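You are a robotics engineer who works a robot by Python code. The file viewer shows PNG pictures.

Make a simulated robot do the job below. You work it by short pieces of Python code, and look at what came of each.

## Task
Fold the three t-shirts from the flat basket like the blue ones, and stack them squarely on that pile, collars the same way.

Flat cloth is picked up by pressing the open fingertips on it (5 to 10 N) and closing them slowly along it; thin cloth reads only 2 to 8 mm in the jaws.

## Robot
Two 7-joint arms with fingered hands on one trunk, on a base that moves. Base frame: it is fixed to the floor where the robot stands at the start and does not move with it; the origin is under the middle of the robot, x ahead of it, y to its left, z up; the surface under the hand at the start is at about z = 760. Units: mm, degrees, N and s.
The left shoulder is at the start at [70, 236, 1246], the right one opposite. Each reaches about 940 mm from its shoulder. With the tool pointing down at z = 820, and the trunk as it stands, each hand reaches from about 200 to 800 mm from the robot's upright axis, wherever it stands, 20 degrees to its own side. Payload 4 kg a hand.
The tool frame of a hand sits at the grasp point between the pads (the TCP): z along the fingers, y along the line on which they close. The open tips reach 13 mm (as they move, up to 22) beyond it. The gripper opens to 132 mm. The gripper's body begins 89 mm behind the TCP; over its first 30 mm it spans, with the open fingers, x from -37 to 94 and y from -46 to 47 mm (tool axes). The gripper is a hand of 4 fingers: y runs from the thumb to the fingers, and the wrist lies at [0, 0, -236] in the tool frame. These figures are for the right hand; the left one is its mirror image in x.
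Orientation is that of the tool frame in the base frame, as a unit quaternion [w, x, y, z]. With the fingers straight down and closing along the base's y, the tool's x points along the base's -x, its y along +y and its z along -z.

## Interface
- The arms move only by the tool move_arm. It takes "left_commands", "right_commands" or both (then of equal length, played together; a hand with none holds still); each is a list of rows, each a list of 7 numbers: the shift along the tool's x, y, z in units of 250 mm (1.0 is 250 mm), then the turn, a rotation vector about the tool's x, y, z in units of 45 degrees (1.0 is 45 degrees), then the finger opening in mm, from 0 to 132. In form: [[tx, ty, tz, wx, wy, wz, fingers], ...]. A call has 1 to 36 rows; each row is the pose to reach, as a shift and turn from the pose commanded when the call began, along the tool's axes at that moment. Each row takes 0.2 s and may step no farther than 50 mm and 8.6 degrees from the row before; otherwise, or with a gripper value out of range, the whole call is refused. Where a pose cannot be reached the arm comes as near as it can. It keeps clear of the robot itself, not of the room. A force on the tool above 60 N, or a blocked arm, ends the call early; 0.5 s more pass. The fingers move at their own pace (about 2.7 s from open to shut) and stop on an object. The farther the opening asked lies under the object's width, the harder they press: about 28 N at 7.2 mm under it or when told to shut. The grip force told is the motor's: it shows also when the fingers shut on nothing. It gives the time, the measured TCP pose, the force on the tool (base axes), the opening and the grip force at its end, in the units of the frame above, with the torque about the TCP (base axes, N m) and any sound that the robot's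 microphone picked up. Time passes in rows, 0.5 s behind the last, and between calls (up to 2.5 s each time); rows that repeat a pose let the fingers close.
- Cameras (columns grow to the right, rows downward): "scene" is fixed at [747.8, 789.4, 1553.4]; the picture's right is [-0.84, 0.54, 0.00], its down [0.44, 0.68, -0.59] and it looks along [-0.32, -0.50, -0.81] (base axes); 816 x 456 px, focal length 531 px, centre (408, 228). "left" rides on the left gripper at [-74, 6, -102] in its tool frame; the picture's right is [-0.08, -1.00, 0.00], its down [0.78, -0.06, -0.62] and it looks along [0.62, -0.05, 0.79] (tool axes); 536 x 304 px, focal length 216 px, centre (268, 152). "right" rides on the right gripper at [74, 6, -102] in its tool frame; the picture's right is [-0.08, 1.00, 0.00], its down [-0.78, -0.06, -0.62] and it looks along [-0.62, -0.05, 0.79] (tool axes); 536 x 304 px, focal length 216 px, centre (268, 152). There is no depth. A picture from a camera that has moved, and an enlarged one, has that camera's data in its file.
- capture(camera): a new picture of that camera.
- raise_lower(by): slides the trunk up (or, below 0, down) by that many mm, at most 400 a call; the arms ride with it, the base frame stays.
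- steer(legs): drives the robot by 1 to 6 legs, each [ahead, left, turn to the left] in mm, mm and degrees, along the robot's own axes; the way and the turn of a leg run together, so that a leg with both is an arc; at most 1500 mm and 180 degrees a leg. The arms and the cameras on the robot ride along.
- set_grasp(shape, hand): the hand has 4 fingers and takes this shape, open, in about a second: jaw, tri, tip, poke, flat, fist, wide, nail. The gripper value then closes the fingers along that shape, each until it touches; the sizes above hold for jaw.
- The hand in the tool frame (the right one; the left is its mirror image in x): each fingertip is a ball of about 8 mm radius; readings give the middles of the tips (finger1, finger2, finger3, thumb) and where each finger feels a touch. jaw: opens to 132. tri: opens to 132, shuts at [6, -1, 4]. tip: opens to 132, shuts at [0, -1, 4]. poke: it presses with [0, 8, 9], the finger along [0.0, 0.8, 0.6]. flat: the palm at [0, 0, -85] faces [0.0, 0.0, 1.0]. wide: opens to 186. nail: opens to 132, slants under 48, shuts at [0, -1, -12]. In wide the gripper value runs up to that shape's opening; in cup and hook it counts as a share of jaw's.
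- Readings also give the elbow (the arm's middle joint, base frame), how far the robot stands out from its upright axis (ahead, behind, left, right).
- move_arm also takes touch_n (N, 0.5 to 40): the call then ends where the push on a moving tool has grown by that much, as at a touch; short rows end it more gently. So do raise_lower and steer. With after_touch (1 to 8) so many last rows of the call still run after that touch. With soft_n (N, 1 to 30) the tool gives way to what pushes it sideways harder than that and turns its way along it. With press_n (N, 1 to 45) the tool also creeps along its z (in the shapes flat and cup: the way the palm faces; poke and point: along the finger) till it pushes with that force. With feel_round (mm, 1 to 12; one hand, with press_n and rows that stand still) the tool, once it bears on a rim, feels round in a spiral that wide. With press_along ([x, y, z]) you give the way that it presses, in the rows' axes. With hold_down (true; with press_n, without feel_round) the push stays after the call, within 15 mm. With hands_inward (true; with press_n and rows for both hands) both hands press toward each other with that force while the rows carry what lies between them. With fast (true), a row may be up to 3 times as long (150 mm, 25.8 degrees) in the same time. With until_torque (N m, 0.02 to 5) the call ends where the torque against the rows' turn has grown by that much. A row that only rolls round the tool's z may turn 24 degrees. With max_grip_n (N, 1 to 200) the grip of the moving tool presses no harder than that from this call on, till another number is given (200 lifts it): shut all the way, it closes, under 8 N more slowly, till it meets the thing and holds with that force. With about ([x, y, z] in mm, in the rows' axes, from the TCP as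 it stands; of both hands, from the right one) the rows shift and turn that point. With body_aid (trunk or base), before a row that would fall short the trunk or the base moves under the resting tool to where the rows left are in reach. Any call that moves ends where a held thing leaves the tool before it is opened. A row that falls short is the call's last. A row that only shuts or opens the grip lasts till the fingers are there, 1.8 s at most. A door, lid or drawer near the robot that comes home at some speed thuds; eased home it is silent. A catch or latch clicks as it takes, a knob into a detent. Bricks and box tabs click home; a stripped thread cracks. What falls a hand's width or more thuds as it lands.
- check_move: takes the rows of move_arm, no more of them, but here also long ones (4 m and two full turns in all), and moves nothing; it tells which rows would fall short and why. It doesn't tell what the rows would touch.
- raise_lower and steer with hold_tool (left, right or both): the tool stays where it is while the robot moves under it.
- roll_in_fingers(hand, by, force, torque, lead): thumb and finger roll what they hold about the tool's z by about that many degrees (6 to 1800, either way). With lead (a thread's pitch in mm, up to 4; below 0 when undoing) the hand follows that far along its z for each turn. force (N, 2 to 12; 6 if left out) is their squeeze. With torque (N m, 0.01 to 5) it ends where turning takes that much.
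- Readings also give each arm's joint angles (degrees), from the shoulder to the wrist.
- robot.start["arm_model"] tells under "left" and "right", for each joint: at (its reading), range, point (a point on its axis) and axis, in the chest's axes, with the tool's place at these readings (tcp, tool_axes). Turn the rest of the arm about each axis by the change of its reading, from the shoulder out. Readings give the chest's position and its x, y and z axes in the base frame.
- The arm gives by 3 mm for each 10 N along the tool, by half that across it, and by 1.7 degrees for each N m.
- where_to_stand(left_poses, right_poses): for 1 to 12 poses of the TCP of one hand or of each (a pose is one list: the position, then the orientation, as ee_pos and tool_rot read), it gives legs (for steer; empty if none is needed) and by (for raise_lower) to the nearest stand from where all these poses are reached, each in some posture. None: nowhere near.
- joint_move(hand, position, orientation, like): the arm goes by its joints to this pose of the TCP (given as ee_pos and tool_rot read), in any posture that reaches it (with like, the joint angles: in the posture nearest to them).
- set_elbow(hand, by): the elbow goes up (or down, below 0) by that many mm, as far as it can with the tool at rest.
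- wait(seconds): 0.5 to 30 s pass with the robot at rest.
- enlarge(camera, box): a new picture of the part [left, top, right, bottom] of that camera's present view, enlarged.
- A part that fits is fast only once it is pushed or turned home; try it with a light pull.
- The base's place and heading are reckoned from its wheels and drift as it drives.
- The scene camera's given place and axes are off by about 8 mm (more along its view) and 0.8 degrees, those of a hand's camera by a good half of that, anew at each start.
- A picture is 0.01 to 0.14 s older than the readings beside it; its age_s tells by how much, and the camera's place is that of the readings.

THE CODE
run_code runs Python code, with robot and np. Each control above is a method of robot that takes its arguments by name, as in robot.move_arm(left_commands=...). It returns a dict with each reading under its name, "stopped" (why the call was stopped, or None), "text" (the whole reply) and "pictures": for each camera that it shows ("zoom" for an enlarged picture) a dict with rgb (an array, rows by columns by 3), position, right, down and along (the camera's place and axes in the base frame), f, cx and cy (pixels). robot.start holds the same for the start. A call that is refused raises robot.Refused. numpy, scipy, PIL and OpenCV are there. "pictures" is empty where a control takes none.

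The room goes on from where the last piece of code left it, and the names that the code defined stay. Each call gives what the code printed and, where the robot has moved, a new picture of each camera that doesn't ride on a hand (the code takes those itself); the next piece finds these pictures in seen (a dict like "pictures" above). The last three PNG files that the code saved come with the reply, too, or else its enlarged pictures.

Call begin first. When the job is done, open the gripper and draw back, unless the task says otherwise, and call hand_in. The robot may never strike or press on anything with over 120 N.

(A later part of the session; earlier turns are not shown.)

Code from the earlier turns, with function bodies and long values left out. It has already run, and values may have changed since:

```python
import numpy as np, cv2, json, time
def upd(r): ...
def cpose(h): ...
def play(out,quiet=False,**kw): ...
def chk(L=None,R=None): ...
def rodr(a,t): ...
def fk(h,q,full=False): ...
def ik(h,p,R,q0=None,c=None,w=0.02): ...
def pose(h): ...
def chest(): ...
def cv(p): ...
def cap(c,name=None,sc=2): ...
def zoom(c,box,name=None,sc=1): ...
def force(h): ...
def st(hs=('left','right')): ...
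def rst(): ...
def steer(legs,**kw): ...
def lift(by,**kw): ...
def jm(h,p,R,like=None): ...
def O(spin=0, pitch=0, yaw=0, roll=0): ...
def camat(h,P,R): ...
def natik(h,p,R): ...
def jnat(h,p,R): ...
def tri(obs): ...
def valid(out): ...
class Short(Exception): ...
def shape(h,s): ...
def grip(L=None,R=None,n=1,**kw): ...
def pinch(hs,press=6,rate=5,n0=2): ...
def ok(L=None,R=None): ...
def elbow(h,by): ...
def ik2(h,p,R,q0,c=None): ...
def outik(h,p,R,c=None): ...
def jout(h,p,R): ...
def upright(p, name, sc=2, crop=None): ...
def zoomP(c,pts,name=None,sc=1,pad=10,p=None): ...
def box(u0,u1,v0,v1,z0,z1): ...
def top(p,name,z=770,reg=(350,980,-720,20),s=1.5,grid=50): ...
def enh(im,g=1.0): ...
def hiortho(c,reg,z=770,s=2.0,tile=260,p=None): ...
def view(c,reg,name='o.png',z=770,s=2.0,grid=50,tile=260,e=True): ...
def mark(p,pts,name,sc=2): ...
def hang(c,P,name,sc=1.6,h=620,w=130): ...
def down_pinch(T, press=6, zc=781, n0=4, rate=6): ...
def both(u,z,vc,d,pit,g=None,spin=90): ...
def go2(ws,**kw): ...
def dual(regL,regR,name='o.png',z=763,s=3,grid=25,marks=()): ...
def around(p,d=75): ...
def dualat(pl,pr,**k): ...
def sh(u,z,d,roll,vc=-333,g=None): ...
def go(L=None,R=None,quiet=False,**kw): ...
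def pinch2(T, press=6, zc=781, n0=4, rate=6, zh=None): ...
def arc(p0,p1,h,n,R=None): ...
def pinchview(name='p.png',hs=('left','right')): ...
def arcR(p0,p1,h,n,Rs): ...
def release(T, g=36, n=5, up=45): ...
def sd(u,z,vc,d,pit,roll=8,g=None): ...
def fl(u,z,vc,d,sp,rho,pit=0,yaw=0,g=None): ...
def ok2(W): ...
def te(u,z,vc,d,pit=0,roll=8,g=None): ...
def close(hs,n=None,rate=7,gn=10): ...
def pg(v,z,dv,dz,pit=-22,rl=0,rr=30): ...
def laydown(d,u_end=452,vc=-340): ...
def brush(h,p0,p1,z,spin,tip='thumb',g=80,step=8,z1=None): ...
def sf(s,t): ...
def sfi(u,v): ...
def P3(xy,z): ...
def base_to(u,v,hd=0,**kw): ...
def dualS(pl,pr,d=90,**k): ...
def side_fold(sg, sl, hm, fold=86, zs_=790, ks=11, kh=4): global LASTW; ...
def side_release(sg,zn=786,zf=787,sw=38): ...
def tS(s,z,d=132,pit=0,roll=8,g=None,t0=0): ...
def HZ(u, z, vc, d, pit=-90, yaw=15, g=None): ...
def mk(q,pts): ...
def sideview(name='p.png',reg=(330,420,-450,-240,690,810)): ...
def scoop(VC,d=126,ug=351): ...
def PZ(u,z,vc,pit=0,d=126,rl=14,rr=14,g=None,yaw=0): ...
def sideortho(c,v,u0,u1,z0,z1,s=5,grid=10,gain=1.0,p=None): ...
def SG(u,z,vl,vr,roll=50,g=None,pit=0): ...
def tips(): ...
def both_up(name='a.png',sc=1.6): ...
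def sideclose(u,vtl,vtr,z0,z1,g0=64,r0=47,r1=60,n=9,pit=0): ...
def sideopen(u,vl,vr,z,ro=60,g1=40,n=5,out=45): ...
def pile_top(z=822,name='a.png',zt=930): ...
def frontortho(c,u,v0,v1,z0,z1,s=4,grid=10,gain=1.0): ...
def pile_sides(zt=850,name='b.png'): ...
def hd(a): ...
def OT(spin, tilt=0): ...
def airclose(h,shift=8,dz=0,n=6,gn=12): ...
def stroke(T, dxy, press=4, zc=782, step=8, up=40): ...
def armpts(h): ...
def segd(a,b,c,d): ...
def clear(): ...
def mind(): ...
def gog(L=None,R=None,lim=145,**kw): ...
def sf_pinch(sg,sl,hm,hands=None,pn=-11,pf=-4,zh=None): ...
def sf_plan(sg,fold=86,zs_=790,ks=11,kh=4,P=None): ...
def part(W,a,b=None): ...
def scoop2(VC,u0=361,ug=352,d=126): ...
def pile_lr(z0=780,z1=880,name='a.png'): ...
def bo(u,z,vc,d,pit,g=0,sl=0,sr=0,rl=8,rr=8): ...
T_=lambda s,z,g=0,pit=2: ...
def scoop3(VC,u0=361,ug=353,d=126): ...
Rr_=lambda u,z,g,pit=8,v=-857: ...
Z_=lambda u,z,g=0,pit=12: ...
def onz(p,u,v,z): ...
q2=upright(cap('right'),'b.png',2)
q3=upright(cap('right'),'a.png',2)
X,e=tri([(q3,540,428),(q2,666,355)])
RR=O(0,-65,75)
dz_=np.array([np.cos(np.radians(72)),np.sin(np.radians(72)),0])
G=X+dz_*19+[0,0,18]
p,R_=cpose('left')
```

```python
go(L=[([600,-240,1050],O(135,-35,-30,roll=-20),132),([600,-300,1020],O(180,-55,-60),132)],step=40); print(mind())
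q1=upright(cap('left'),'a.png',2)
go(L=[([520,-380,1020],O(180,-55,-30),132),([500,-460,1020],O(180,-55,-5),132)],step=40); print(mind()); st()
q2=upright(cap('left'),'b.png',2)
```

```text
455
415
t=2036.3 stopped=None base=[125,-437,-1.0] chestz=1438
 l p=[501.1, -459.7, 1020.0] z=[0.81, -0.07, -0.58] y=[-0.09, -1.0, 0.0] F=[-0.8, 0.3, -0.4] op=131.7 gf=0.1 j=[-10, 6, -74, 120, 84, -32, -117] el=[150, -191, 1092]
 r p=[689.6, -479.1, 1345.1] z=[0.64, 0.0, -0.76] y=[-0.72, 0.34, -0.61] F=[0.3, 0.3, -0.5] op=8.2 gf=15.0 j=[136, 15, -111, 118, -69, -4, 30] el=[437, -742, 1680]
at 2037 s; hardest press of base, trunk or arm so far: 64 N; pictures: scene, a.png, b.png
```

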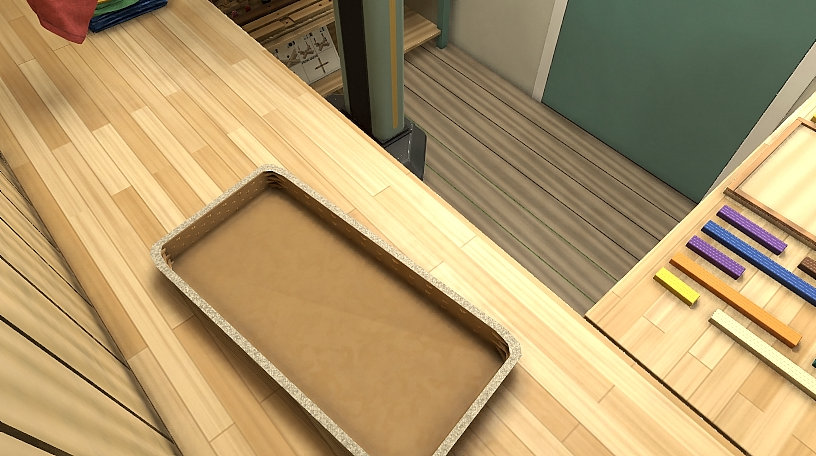

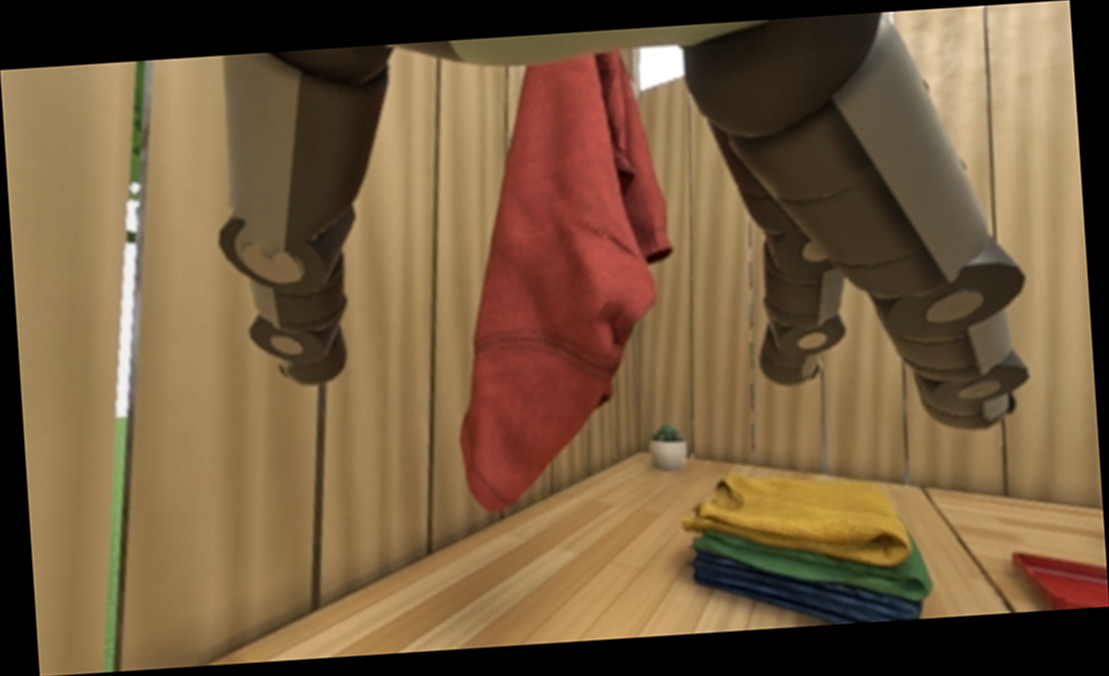

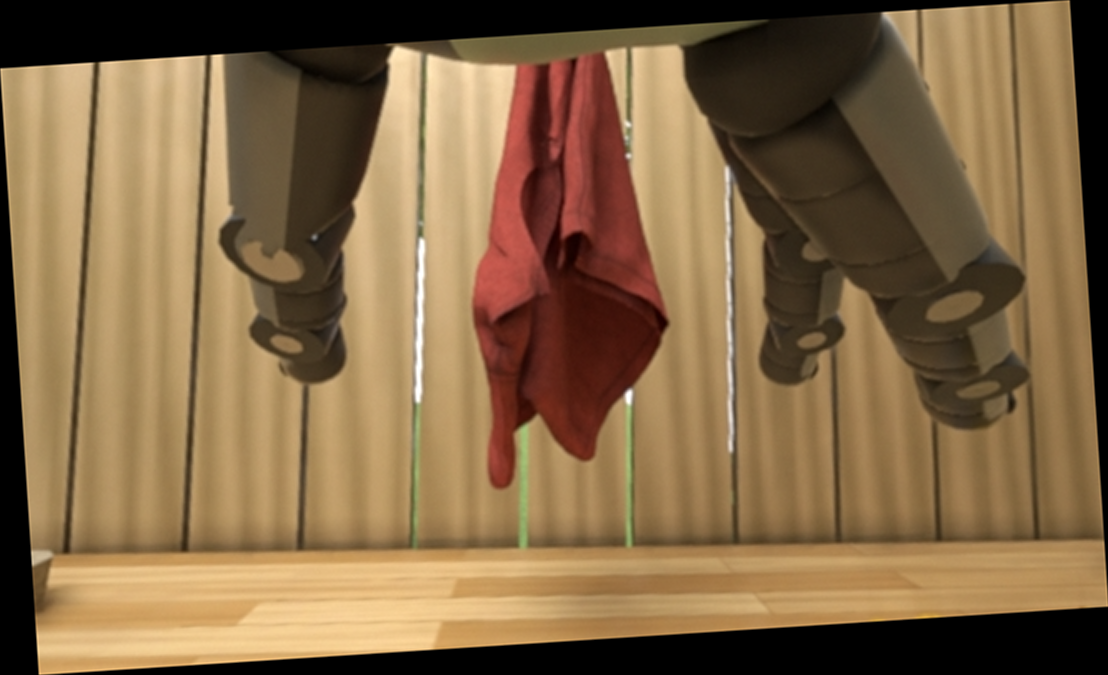

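```python
print('cuff',tri([(q1,492,510),(q2,500,487)])); print('seam',tri([(q1,612,370),(q2,497,374)])); print('tip',tri([(q1,652,300),(q2,546,293)]))
upright(zoomP('left',box(620,680,-520,-420,1000,1180),pad=5),'a.png',1.6)
go(L=[([540,-380,1080],O(180,-55,-35),132)],step=40)
upright(zoomP('left',box(620,700,-520,-420,1000,1180),pad=5),'b.png',1.6)
```

```text
cuff (array([ 732.29238828, -424.15172929,  914.97087576]), [[-0.1, -1.5], [-0.2, 1.3]])
seam (array([ 643.3997354 , -429.48823326, 1010.82552263]), [[0.0, 0.7], [0.0, -0.7]])
tip (array([ 628.72844525, -459.52084136, 1057.29213861]), [[0.2, -2.2], [0.2, 2.4]])
at 2041 s; hardest press of base, trunk or arm so far: 64 N; pictures: scene, a.png, b.png
```

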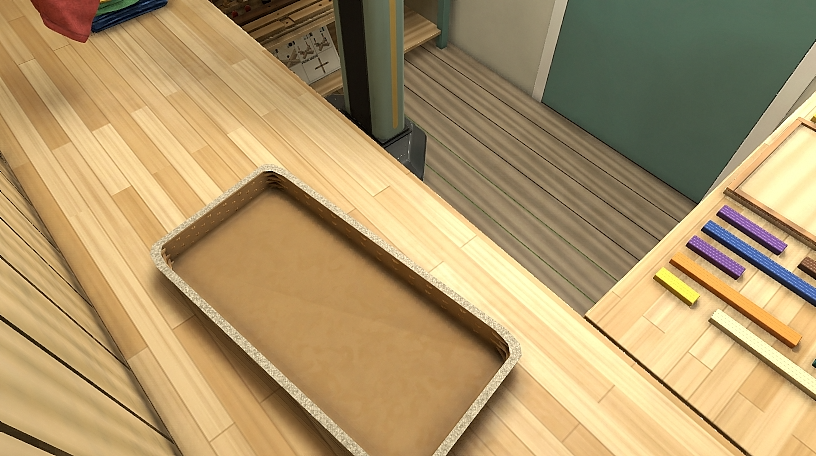

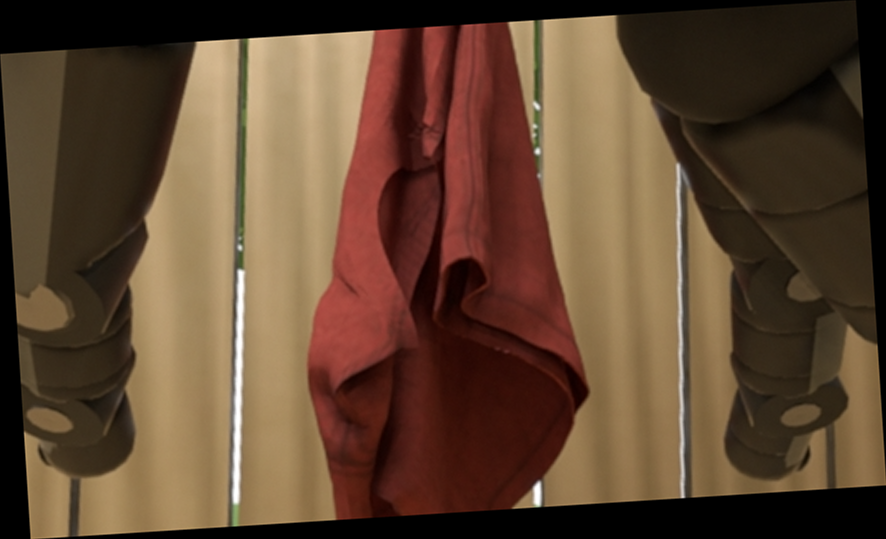

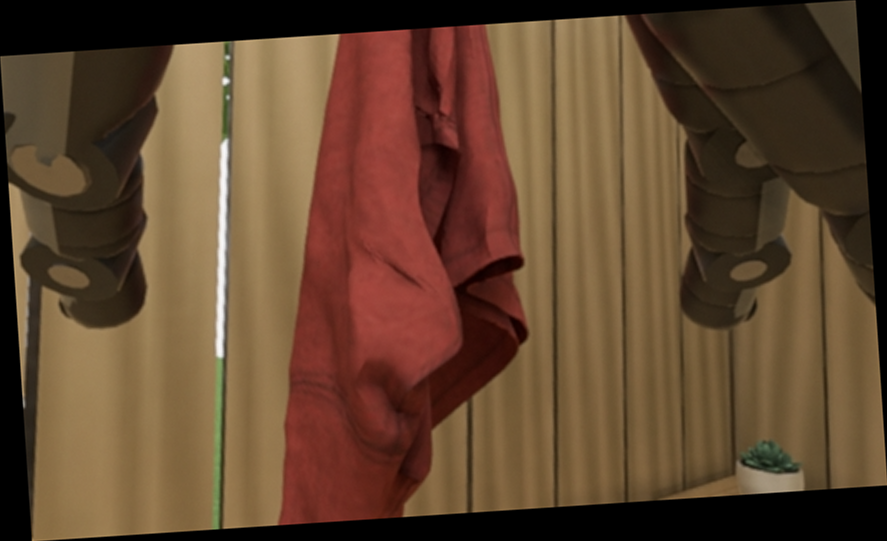

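```python
RL=O(180,-82,-20)
go(L=[([560,-390,980],O(180,-65,-25),70),([665,-405,945],RL,50)],step=30); st(); print(mind())
q3=upright(cap('left'),'a.png',2)
```

```text
t=2044.7 stopped=None base=[125,-437,-1.0] chestz=1439
 l p=[665.0, -406.2, 943.5] z=[0.93, -0.35, -0.14] y=[-0.35, -0.94, 0.0] F=[-0.2, -0.3, 0.3] op=50.7 gf=0.1 j=[2, 24, -61, 90, 39, -1, -66] el=[229, -88, 1110]
 r p=[689.6, -480.0, 1343.4] z=[0.64, 0.0, -0.76] y=[-0.72, 0.34, -0.61] F=[-0.4, -1.2, -0.6] op=8.2 gf=15.5 j=[136, 15, -111, 118, -69, -4, 30] el=[437, -740, 1677]
503
at 2045 s; hardest press of base, trunk or arm so far: 64 N; pictures: scene, a.png
```

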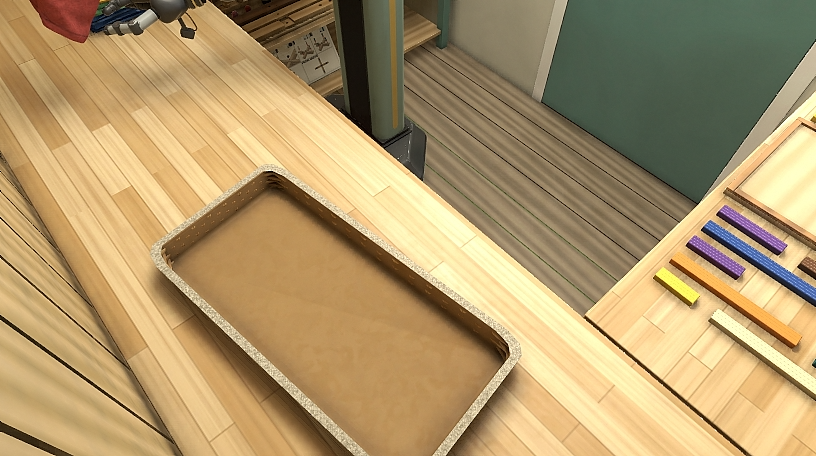

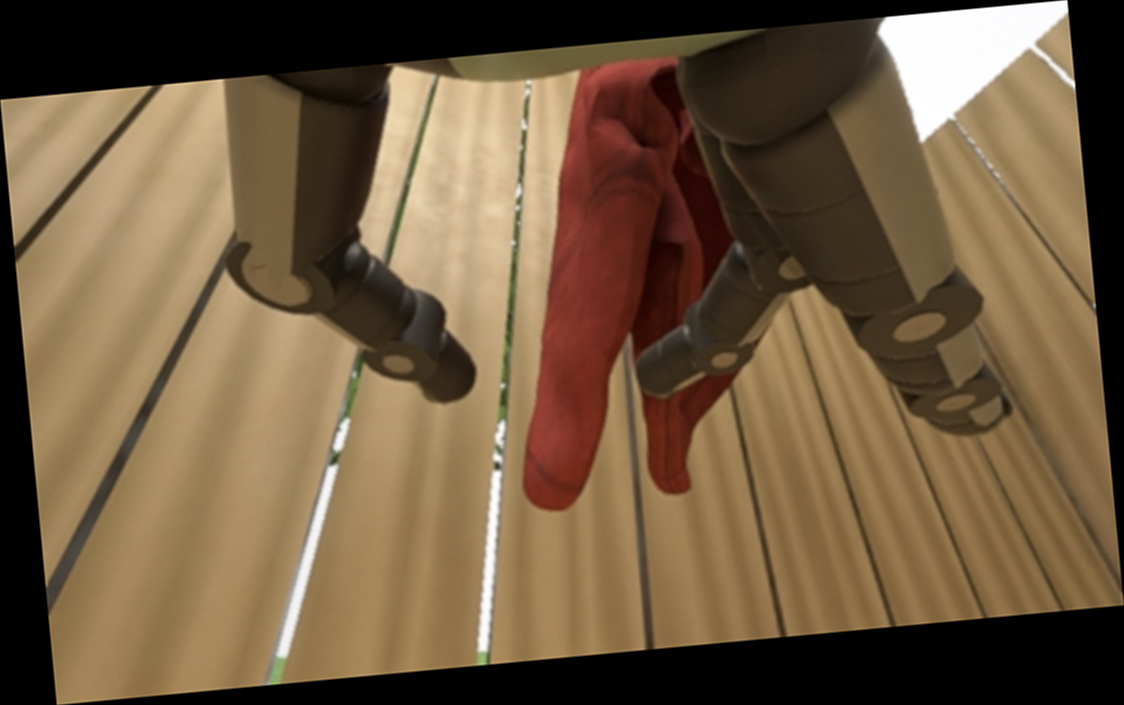

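```python
X,e=tri([(q1,492,510),(q2,500,487),(q3,553,509)]); print(X,e)
G=X+[-8,-1,30]
go(L=[(G+[-25,8,0],RL,52),(G,RL,52)],step=12)
upright(cap('left'),'a.png',1.6)
airclose('left',shift=0,dz=0,n=8,gn=15); st()
upright(cap('left'),'b.png',1.6)
```

```text
[ 731.47327207 -423.09997744  915.73276326] [[-0.2, -2.0], [-1.6, 0.6], [2.7, 2.1]]
left [ 722.2 -425.1  943.9] 9.8 [-0.3 -0.5  0.7]
t=2050.9 stopped=None base=[125,-437,-1.0] chestz=1439
 l p=[722.2, -425.1, 943.9] z=[0.93, -0.35, -0.14] y=[-0.35, -0.94, 0.0] F=[-0.3, -0.5, 0.7] op=9.8 gf=15.1 j=[9, 19, -59, 81, 34, -2, -64] el=[270, -119, 1108]
 r p=[689.3, -480.0, 1343.5] z=[0.64, 0.0, -0.76] y=[-0.72, 0.34, -0.61] F=[-0.4, 0.8, -0.7] op=8.2 gf=14.7 j=[137, 15, -111, 118, -69, -4, 30] el=[438, -742, 1683]
at 2051 s; hardest press of base, trunk or arm so far: 64 N; pictures: scene, a.png, b.png
```

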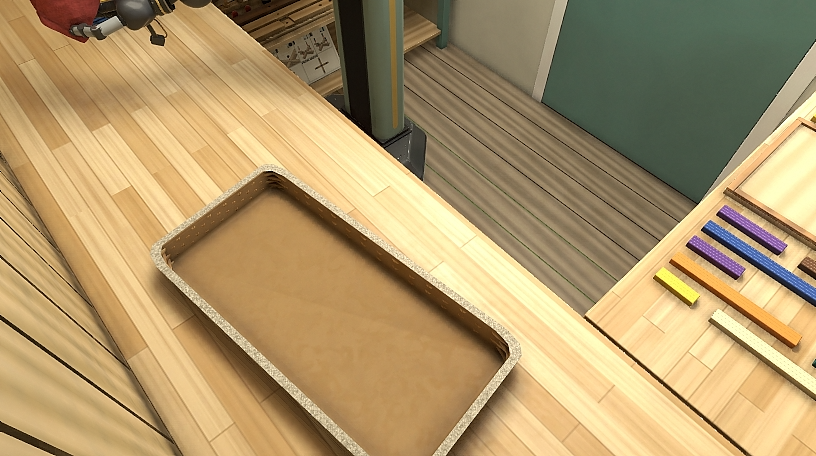

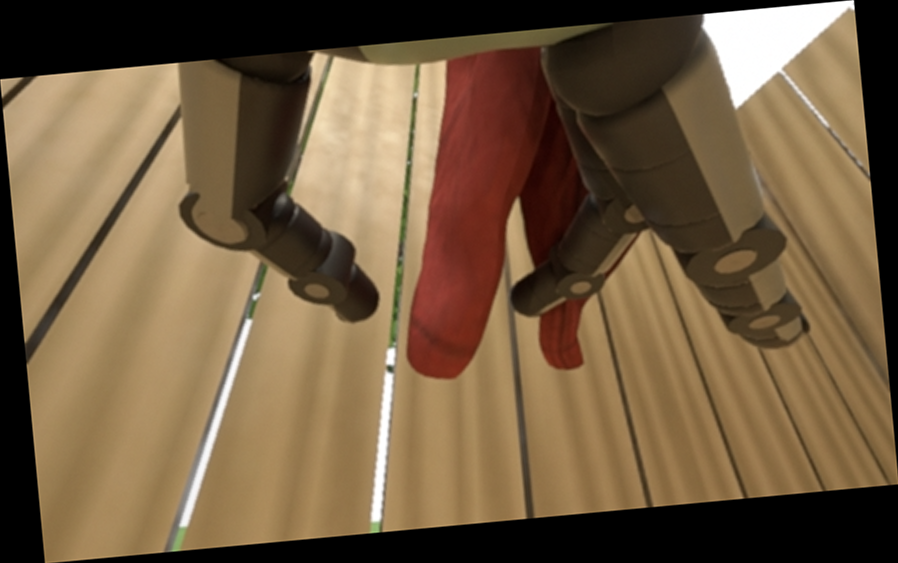

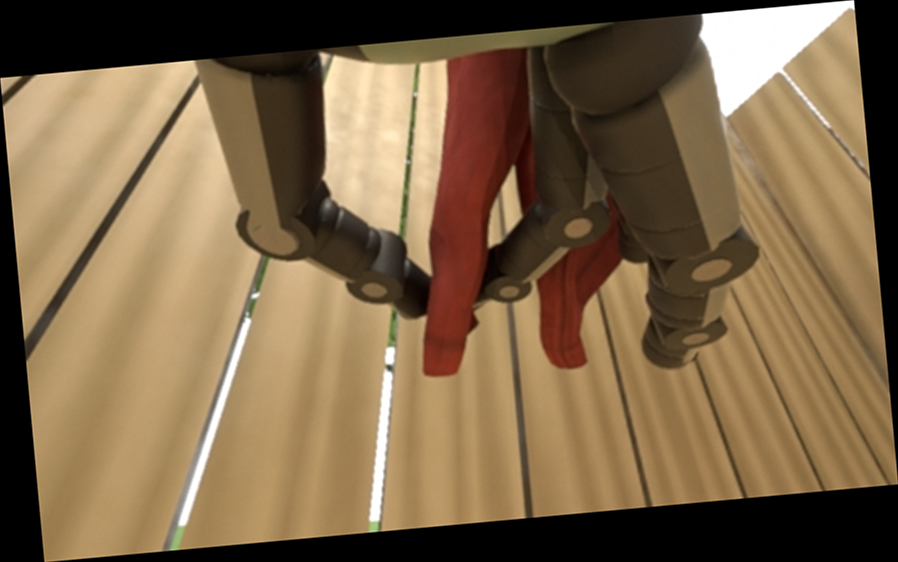

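```python
go(L=[([715,-370,985],O(170,-70,-25),0),([700,-290,1080],O(140,-50,-15),0),([690,-220,1180],O(105,-38,0),0),([690,-190,1240],O(90,-35,0),0)],
   R=[([690,-490,1335],O(70,-40),0),([690,-520,1310],O(75,-38),0),([690,-560,1270],O(85,-36),0),([690,-590,1240],O(90,-35),0)],step=25); upd(robot.wait(seconds=1)); st(); print(mind())
both_up('a.png',1.4)
```

```text
t=2056.7 stopped=None base=[125,-437,-1.0] chestz=1439
 l p=[691.6, -190.4, 1240.2] z=[0.58, 0.0, -0.82] y=[-0.82, -0.0, -0.58] F=[-0.4, 0.9, -0.4] op=9.0 gf=15.2 j=[100, 58, -88, 128, -83, -22, -21] el=[411, 74, 1480]
 r p=[688.3, -589.8, 1239.8] z=[0.57, -0.0, -0.82] y=[-0.82, -0.0, -0.57] F=[-0.3, -0.2, 0.0] op=8.2 gf=14.7 j=[130, 31, -124, 126, -61, -15, -1] el=[443, -830, 1623]
399
at 2057 s; hardest press of base, trunk or arm so far: 64 N; pictures: scene, a.png
```

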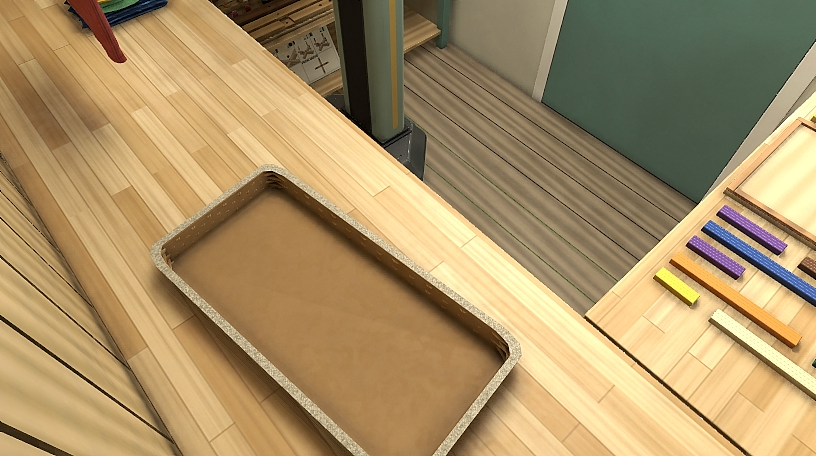

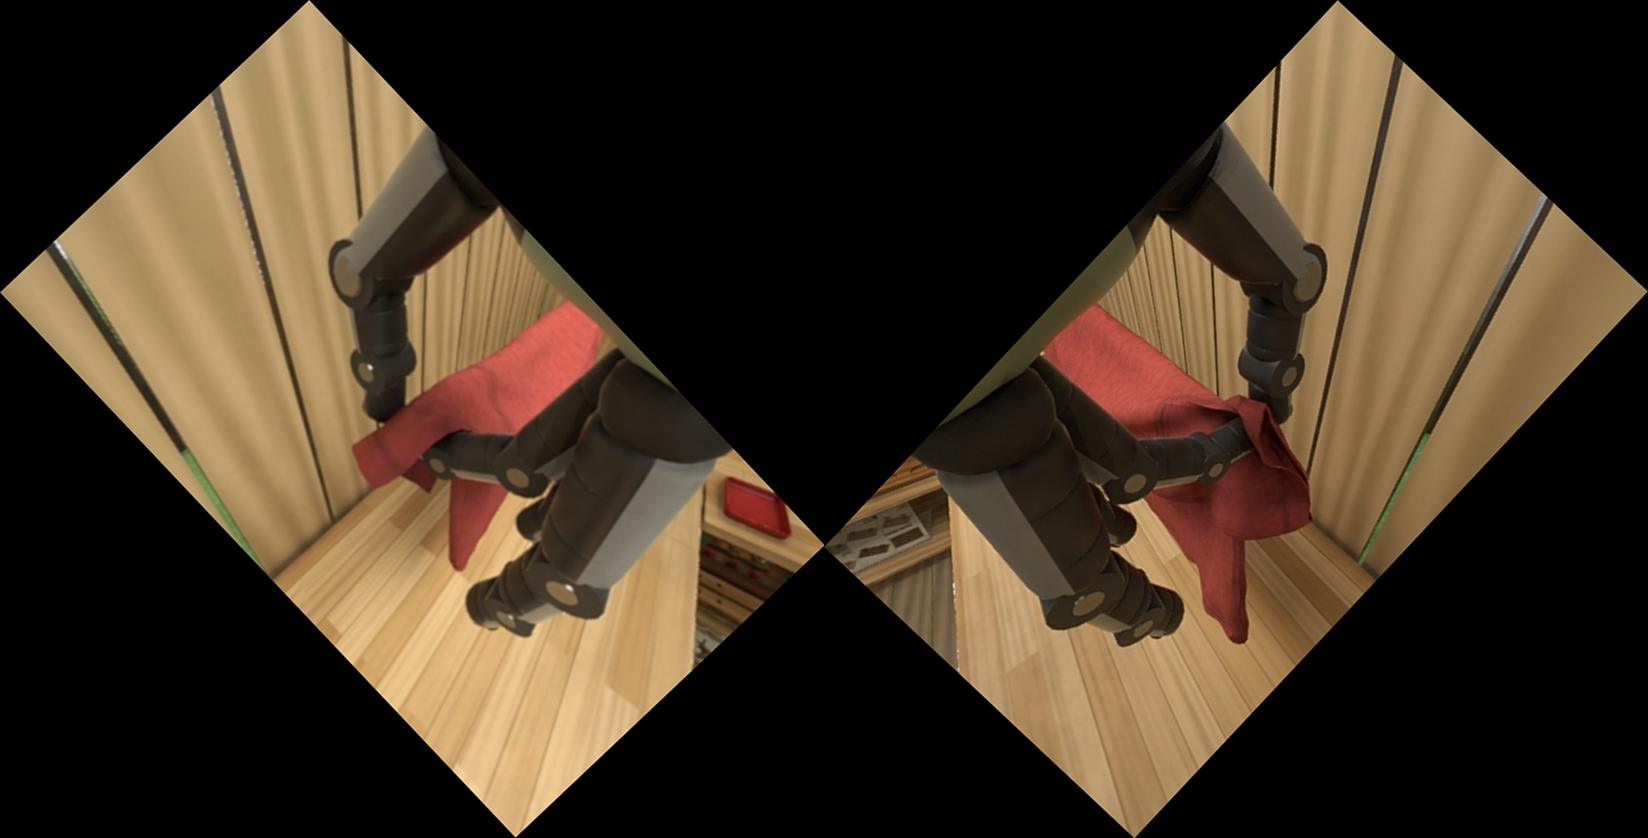

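```python
def YP(uc,vc,z,yaw,d,pl,pr,g=0,rl=0,rr=0,sl=90,sr=90):
    c,s=np.cos(np.radians(yaw)),np.sin(np.radians(yaw))
    return ([uc-s*d/2,vc+c*d/2,z],O(sl+yaw,pl,0,roll=rl),g),([uc+s*d/2,vc-c*d/2,z],O(sr+yaw,pr,0,roll=rr),g)
def gog2(ws,**kw): gog(L=[w[0] for w in ws],R=[w[1] for w in ws],**kw)
go2([YP(680,-430,1150,0,400,-28,-28)],step=25)
base_to(130,-150); st()
gog2([YP(680,-135,1140,-30,400,-30,-18),YP(680,-125,1135,-60,400,-32,-10),YP(680,-115,1130,-90,400,-32,-5)],step=25); upd(robot.wait(seconds=1)); st()
zoomP('scene',box(450,900,-200,-50,800,1130),'b.png')
both_up('a.png',1.2)
```

```text
t=2060.9 stopped=None base=[134,-155,-0.7] chestz=1441
 l p=[686.8, 51.9, 1149.5] z=[0.47, 0.0, -0.88] y=[-0.88, -0.0, -0.47] F=[0.1, -0.4, -0.6] op=9.0 gf=14.6 j=[101, 49, -104, 123, -73, -24, -17] el=[459, 323, 1477]
 r p=[686.6, -347.6, 1147.1] z=[0.47, 0.0, -0.88] y=[-0.88, -0.0, -0.47] F=[-0.2, 0.8, -0.7] op=8.4 gf=15.3 j=[117, 38, -126, 123, -58, -20, -12] el=[463, -587, 1557]
gap 375; gap 320; gap 225; 
t=2068.2 stopped=None base=[134,-155,-0.7] chestz=1440
 l p=[880.5, -113.5, 1132.1] z=[0.53, -0.01, -0.85] y=[-0.0, 1.0, -0.01] F=[-0.3, 0.1, -0.2] op=9.0 gf=14.7 j=[101, 9, -117, 72, -55, -12, -115] el=[551, 107, 1490]
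 r p=[479.7, -110.7, 1132.1] z=[0.09, 0.0, -1.0] y=[0.0, 1.0, 0.0] F=[0.4, 0.4, 0.0] op=8.1 gf=15.5 j=[109, 0, -105, 122, -70, 4, 120] el=[530, -361, 1550]
at 2070 s; hardest press of base, trunk or arm so far: 64 N; pictures: scene, b.png, a.png
```

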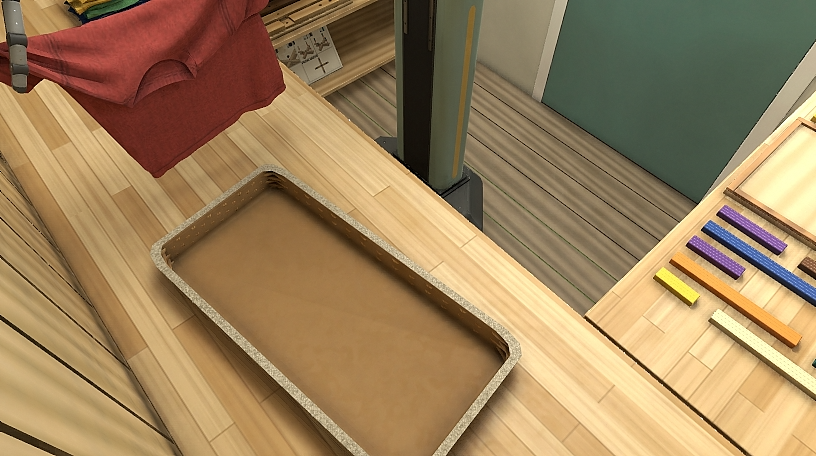

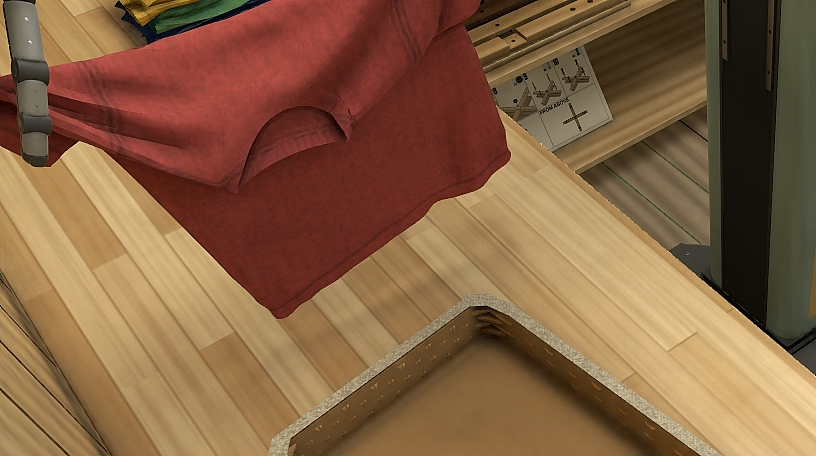

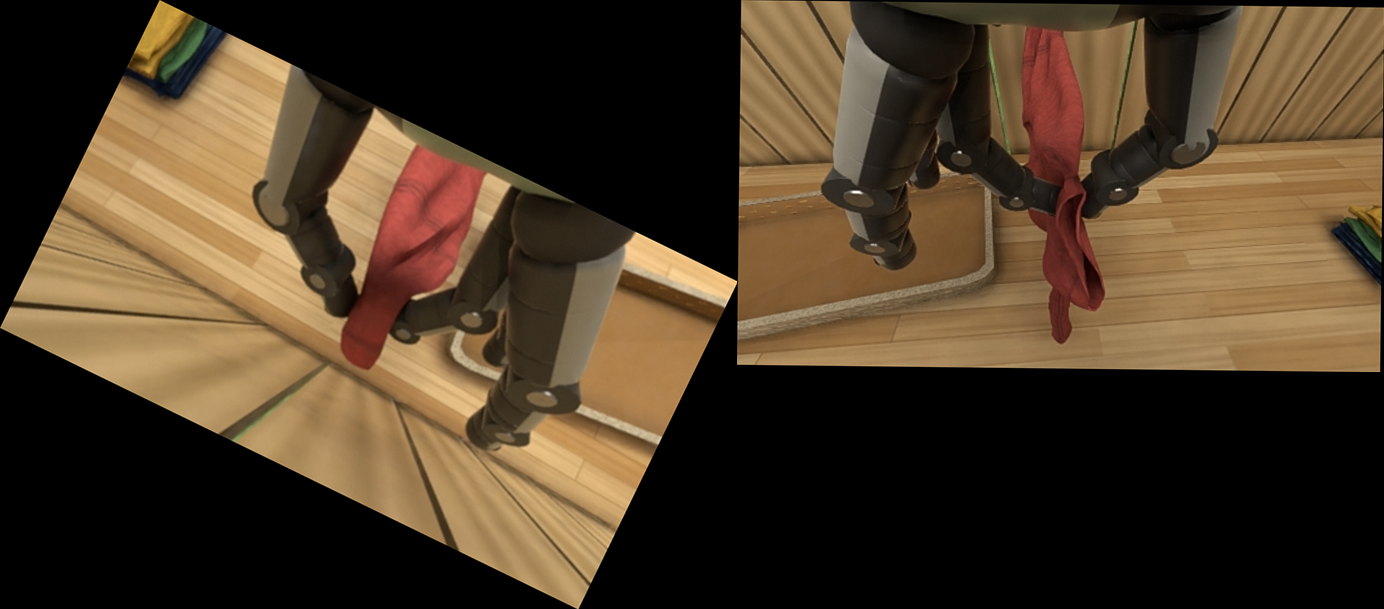

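```python
base_to(130,-505); st()
gog2([YP(685,-590,1130,-90,400,-32,-5)],step=22); upd(robot.wait(seconds=1))
lift(-60)
gog2([YP(685,-540,1020,-90,400,-30,-5),YP(685,-470,965,-90,400,-28,-5)],step=20)
lift(-50); steer([[0,130,0]]); lift(-30); st()
zoomP('scene',box(450,900,-680,-150,760,900),'b.png')
both_up('a.png',1.2)
```

```text
t=2074.9 stopped=None base=[123,-495,-0.9] chestz=1441
 l p=[874.5, -454.4, 1131.3] z=[0.53, -0.01, -0.85] y=[0.0, 1.0, -0.01] F=[-0.2, 0.5, 0.2] op=9.0 gf=14.8 j=[101, 9, -117, 72, -55, -12, -115] el=[547, -239, 1492]
 r p=[473.5, -451.1, 1130.7] z=[0.09, -0.0, -1.0] y=[0.0, 1.0, -0.0] F=[0.5, 0.1, 0.6] op=8.1 gf=15.0 j=[109, -1, -105, 121, -70, 4, 120] el=[521, -707, 1544]
gap 202; 
gap 213; gap 216; 
t=2088.9 stopped=None base=[129,-367,-0.6] chestz=1303
 l p=[887.6, -339.2, 883.2] z=[0.47, -0.0, -0.89] y=[-0.0, 1.0, -0.0] F=[0.4, 0.5, -0.5] op=9.0 gf=15.0 j=[88, 0, -122, 52, -48, -6, -121] el=[548, -166, 1279]
 r p=[487.6, -335.7, 887.3] z=[0.09, 0.01, -1.0] y=[-0.01, 1.0, 0.0] F=[-0.3, -0.4, -0.6] op=8.1 gf=15.3 j=[96, -1, -116, 114, -66, -10, 112] el=[545, -575, 1328]
at 2089 s; hardest press of base, trunk or arm so far: 64 N; pictures: scene, b.png, a.png
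```

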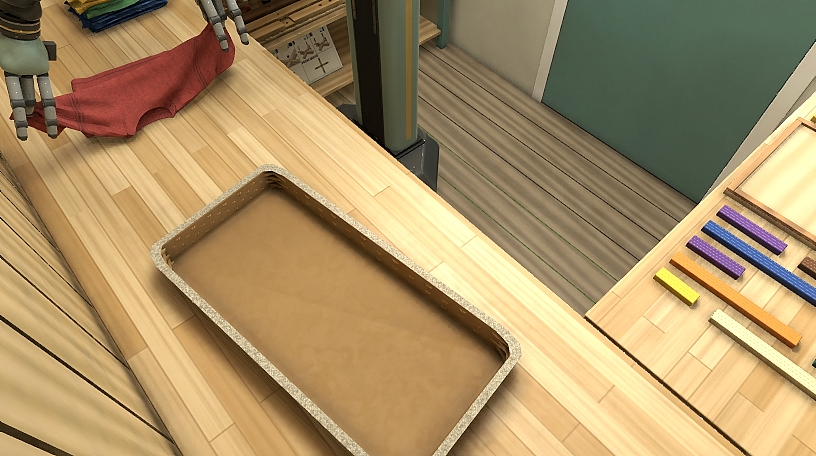

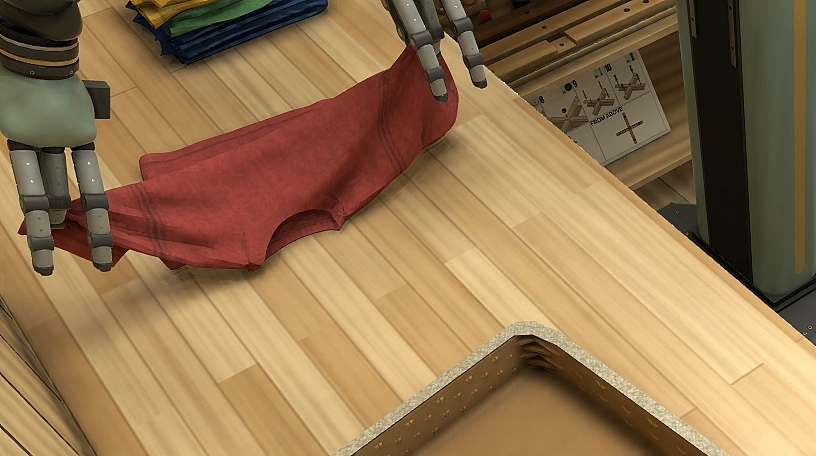

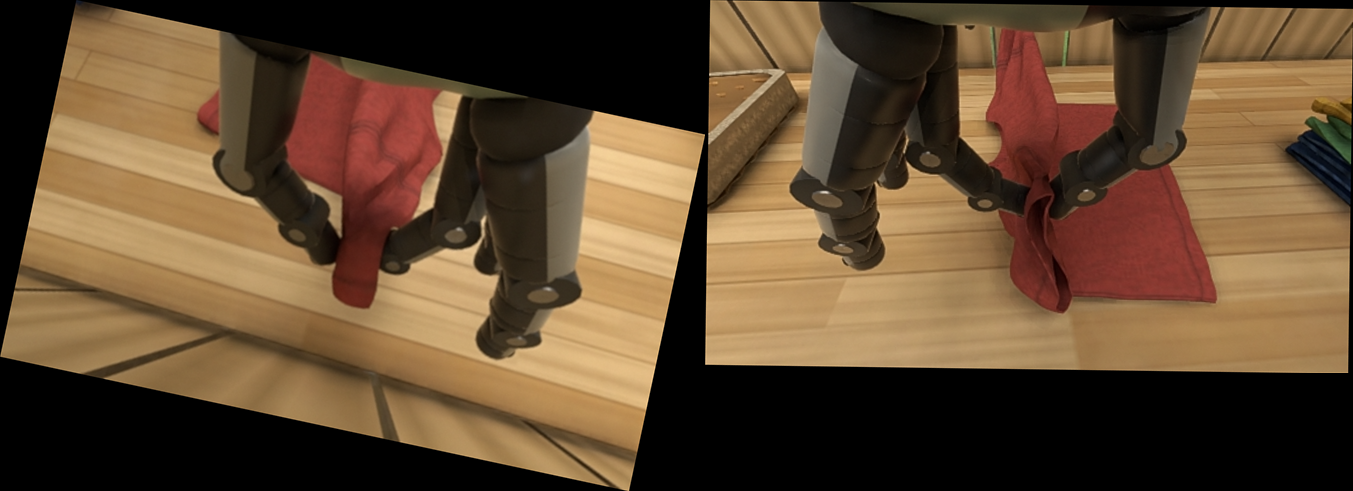

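```python
lift(-30)
gog2([YP(687,-355,835,-90,405,-26,-5)],step=10)
lift(-22)
gog2([YP(687,-385,795,-90,410,-22,-5)],step=10); st()
view('scene',(400,940,-660,-100),'b.png',z=768,s=1.7,e=False)
both_up('a.png',1.2)
```

```text
gap 216; 
Traceback (most recent call last):
  File "code342", line 4, in gog2
    def gog2(ws,**kw): gog(L=[w[0] for w in ws],R=[w[1] for w in ws],**kw)
                       ~~~^^^^^^^^^^^^^^^^^^^^^^^^^^^^^^^^^^^^^^^^^^^^^^^^
  File "code203", line 7, in gog
    go(L=L and L[i:i+1],R=R and R[i:i+1],**kw); m=mind(); print('gap',m,end='; ')
    ~~^^^^^^^^^^^^^^^^^^^^^^^^^^^^^^^^^^^^^^^^
  File "code47", line 4, in go
    r=_go(L=L,R=R,quiet=quiet,**kw)
  File "code10", line 8, in go
    raise Short(r['text'].split('\n')[0][:400]+' || '+' '.join(l[:400] for l in r['text'].split('\n')[1:] if 'fall short' in l))
Short: left hand would fall short: row 4 (row 4: the arm is stretched; short by 5.0 mm and 1.0 degrees; another posture of the arm reaches the last pose; with body_aid the robot looks for a place from which the rows are in reach) ||
at 2093 s; hardest press of base, trunk or arm so far: 64 N; pictures: scene
```

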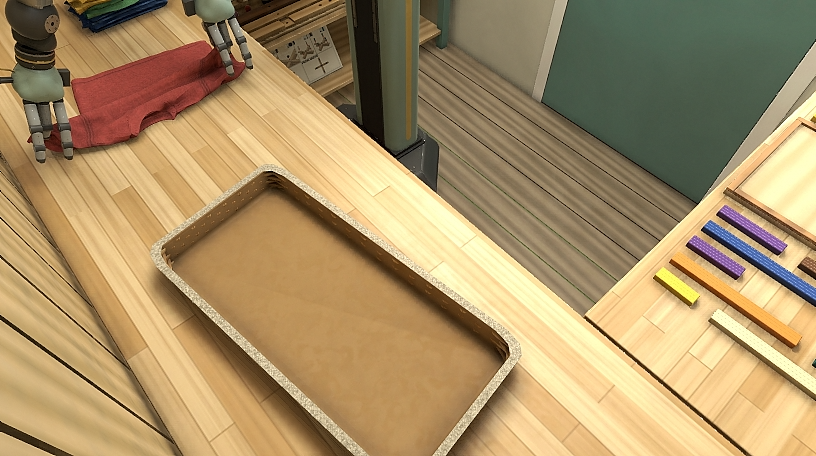

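```python
gog2([YP(685,-385,797,-90,405,-33,-5)],step=10); st()
view('scene',(400,940,-660,-100),'b.png',z=768,s=1.7,e=False)
both_up('a.png',1.2)
```

```text
gap 212; 
t=2094.7 stopped=None base=[129,-367,-0.6] chestz=1253
 l p=[887.8, -385.5, 795.0] z=[0.54, -0.0, -0.84] y=[0.01, 1.0, -0.0] F=[0.3, 0.2, -0.2] op=9.0 gf=14.8 j=[83, -7, -124, 45, -44, -11, -121] el=[540, -202, 1192]
 r p=[481.8, -384.2, 797.0] z=[0.08, -0.0, -1.0] y=[0.0, 1.0, -0.0] F=[-0.9, -0.3, 0.2] op=8.1 gf=14.7 j=[93, 4, -121, 117, -62, -16, 108] el=[548, -608, 1250]
at 2095 s; hardest press of base, trunk or arm so far: 64 N; pictures: scene, b.png, a.png
```

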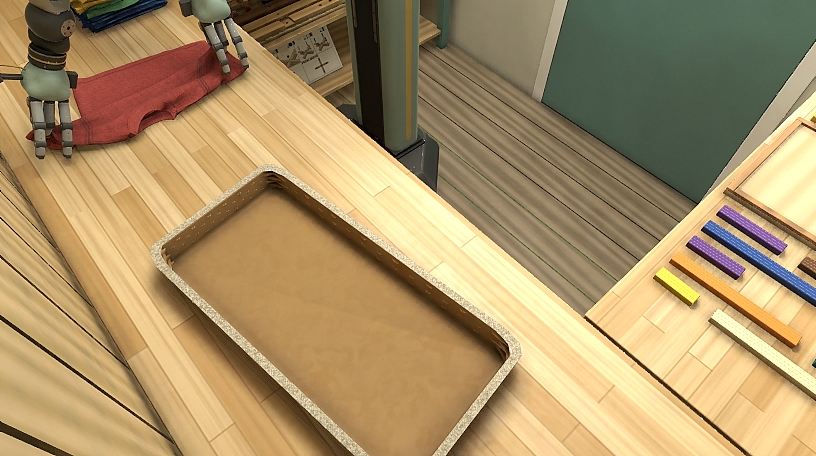

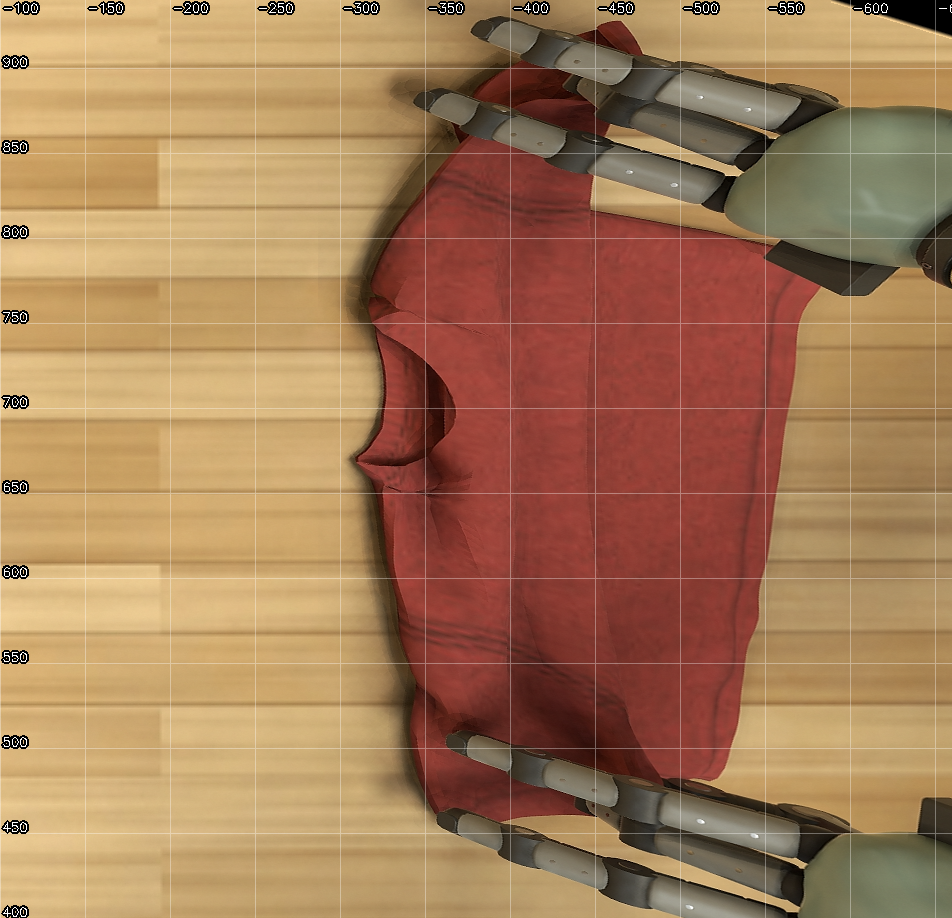

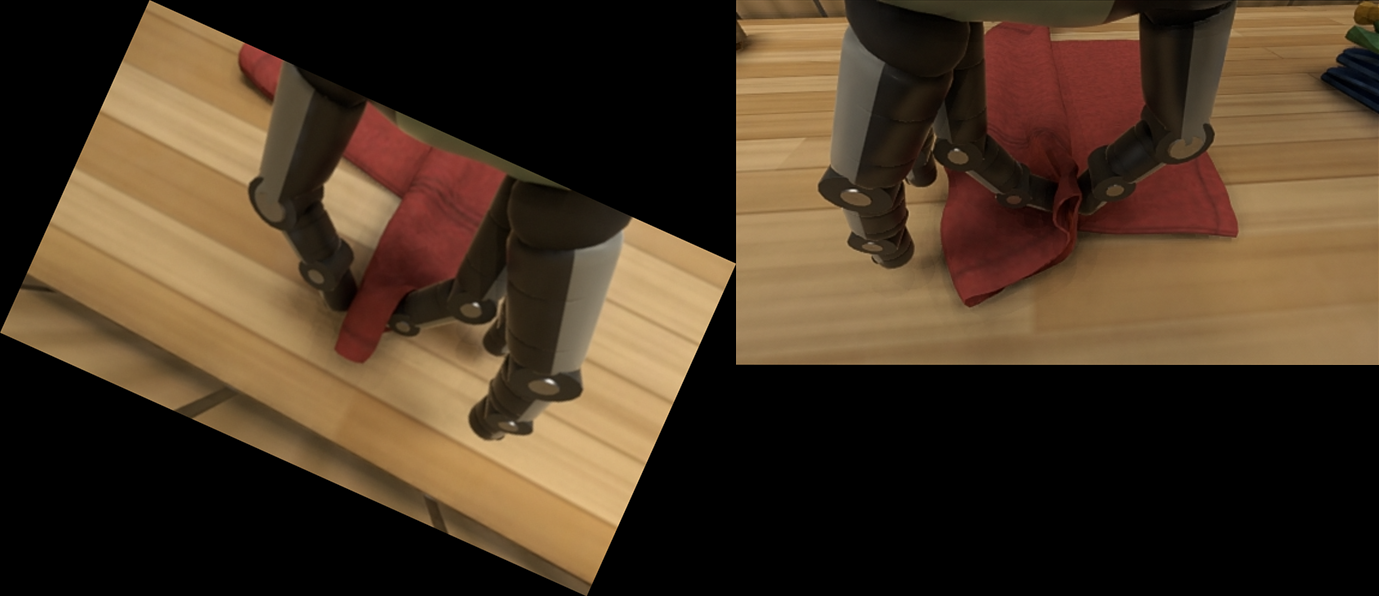

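```python
release({'left':[0,-8],'right':[0,-8]},g=40,up=60)
gog(L=[([800,-250,900],O(45,-20),80),([740,-170,860],O(90,-5,0,roll=-20),130)],R=[([490,-420,900],O(0,-5),80),([520,-520,930],O(45,-5),100)],step=40); st()
q1=upright(cap('left'),'a.png',2)
view('scene',(400,940,-660,-100),'b.png',z=768,s=1.7,e=False)
```

```text
gap 298; gap 482; 
t=2102.2 stopped=None base=[129,-367,-0.6] chestz=1252
 l p=[742.0, -168.4, 859.7] z=[0.08, -0.34, -0.94] y=[-1.0, 0.0, -0.08] F=[0.8, 0.8, 0.1] op=130.4 gf=0.1 j=[80, 44, -92, 82, -65, 7, -52] el=[475, 79, 1206]
 r p=[519.2, -518.5, 931.7] z=[0.08, -0.01, -1.0] y=[-0.7, 0.71, -0.06] F=[-0.5, 0.3, 0.1] op=99.4 gf=0.1 j=[114, 33, -119, 134, -66, -1, 51] el=[480, -776, 1363]
at 2102 s; hardest press of base, trunk or arm so far: 64 N; pictures: scene, a.png, b.png
```

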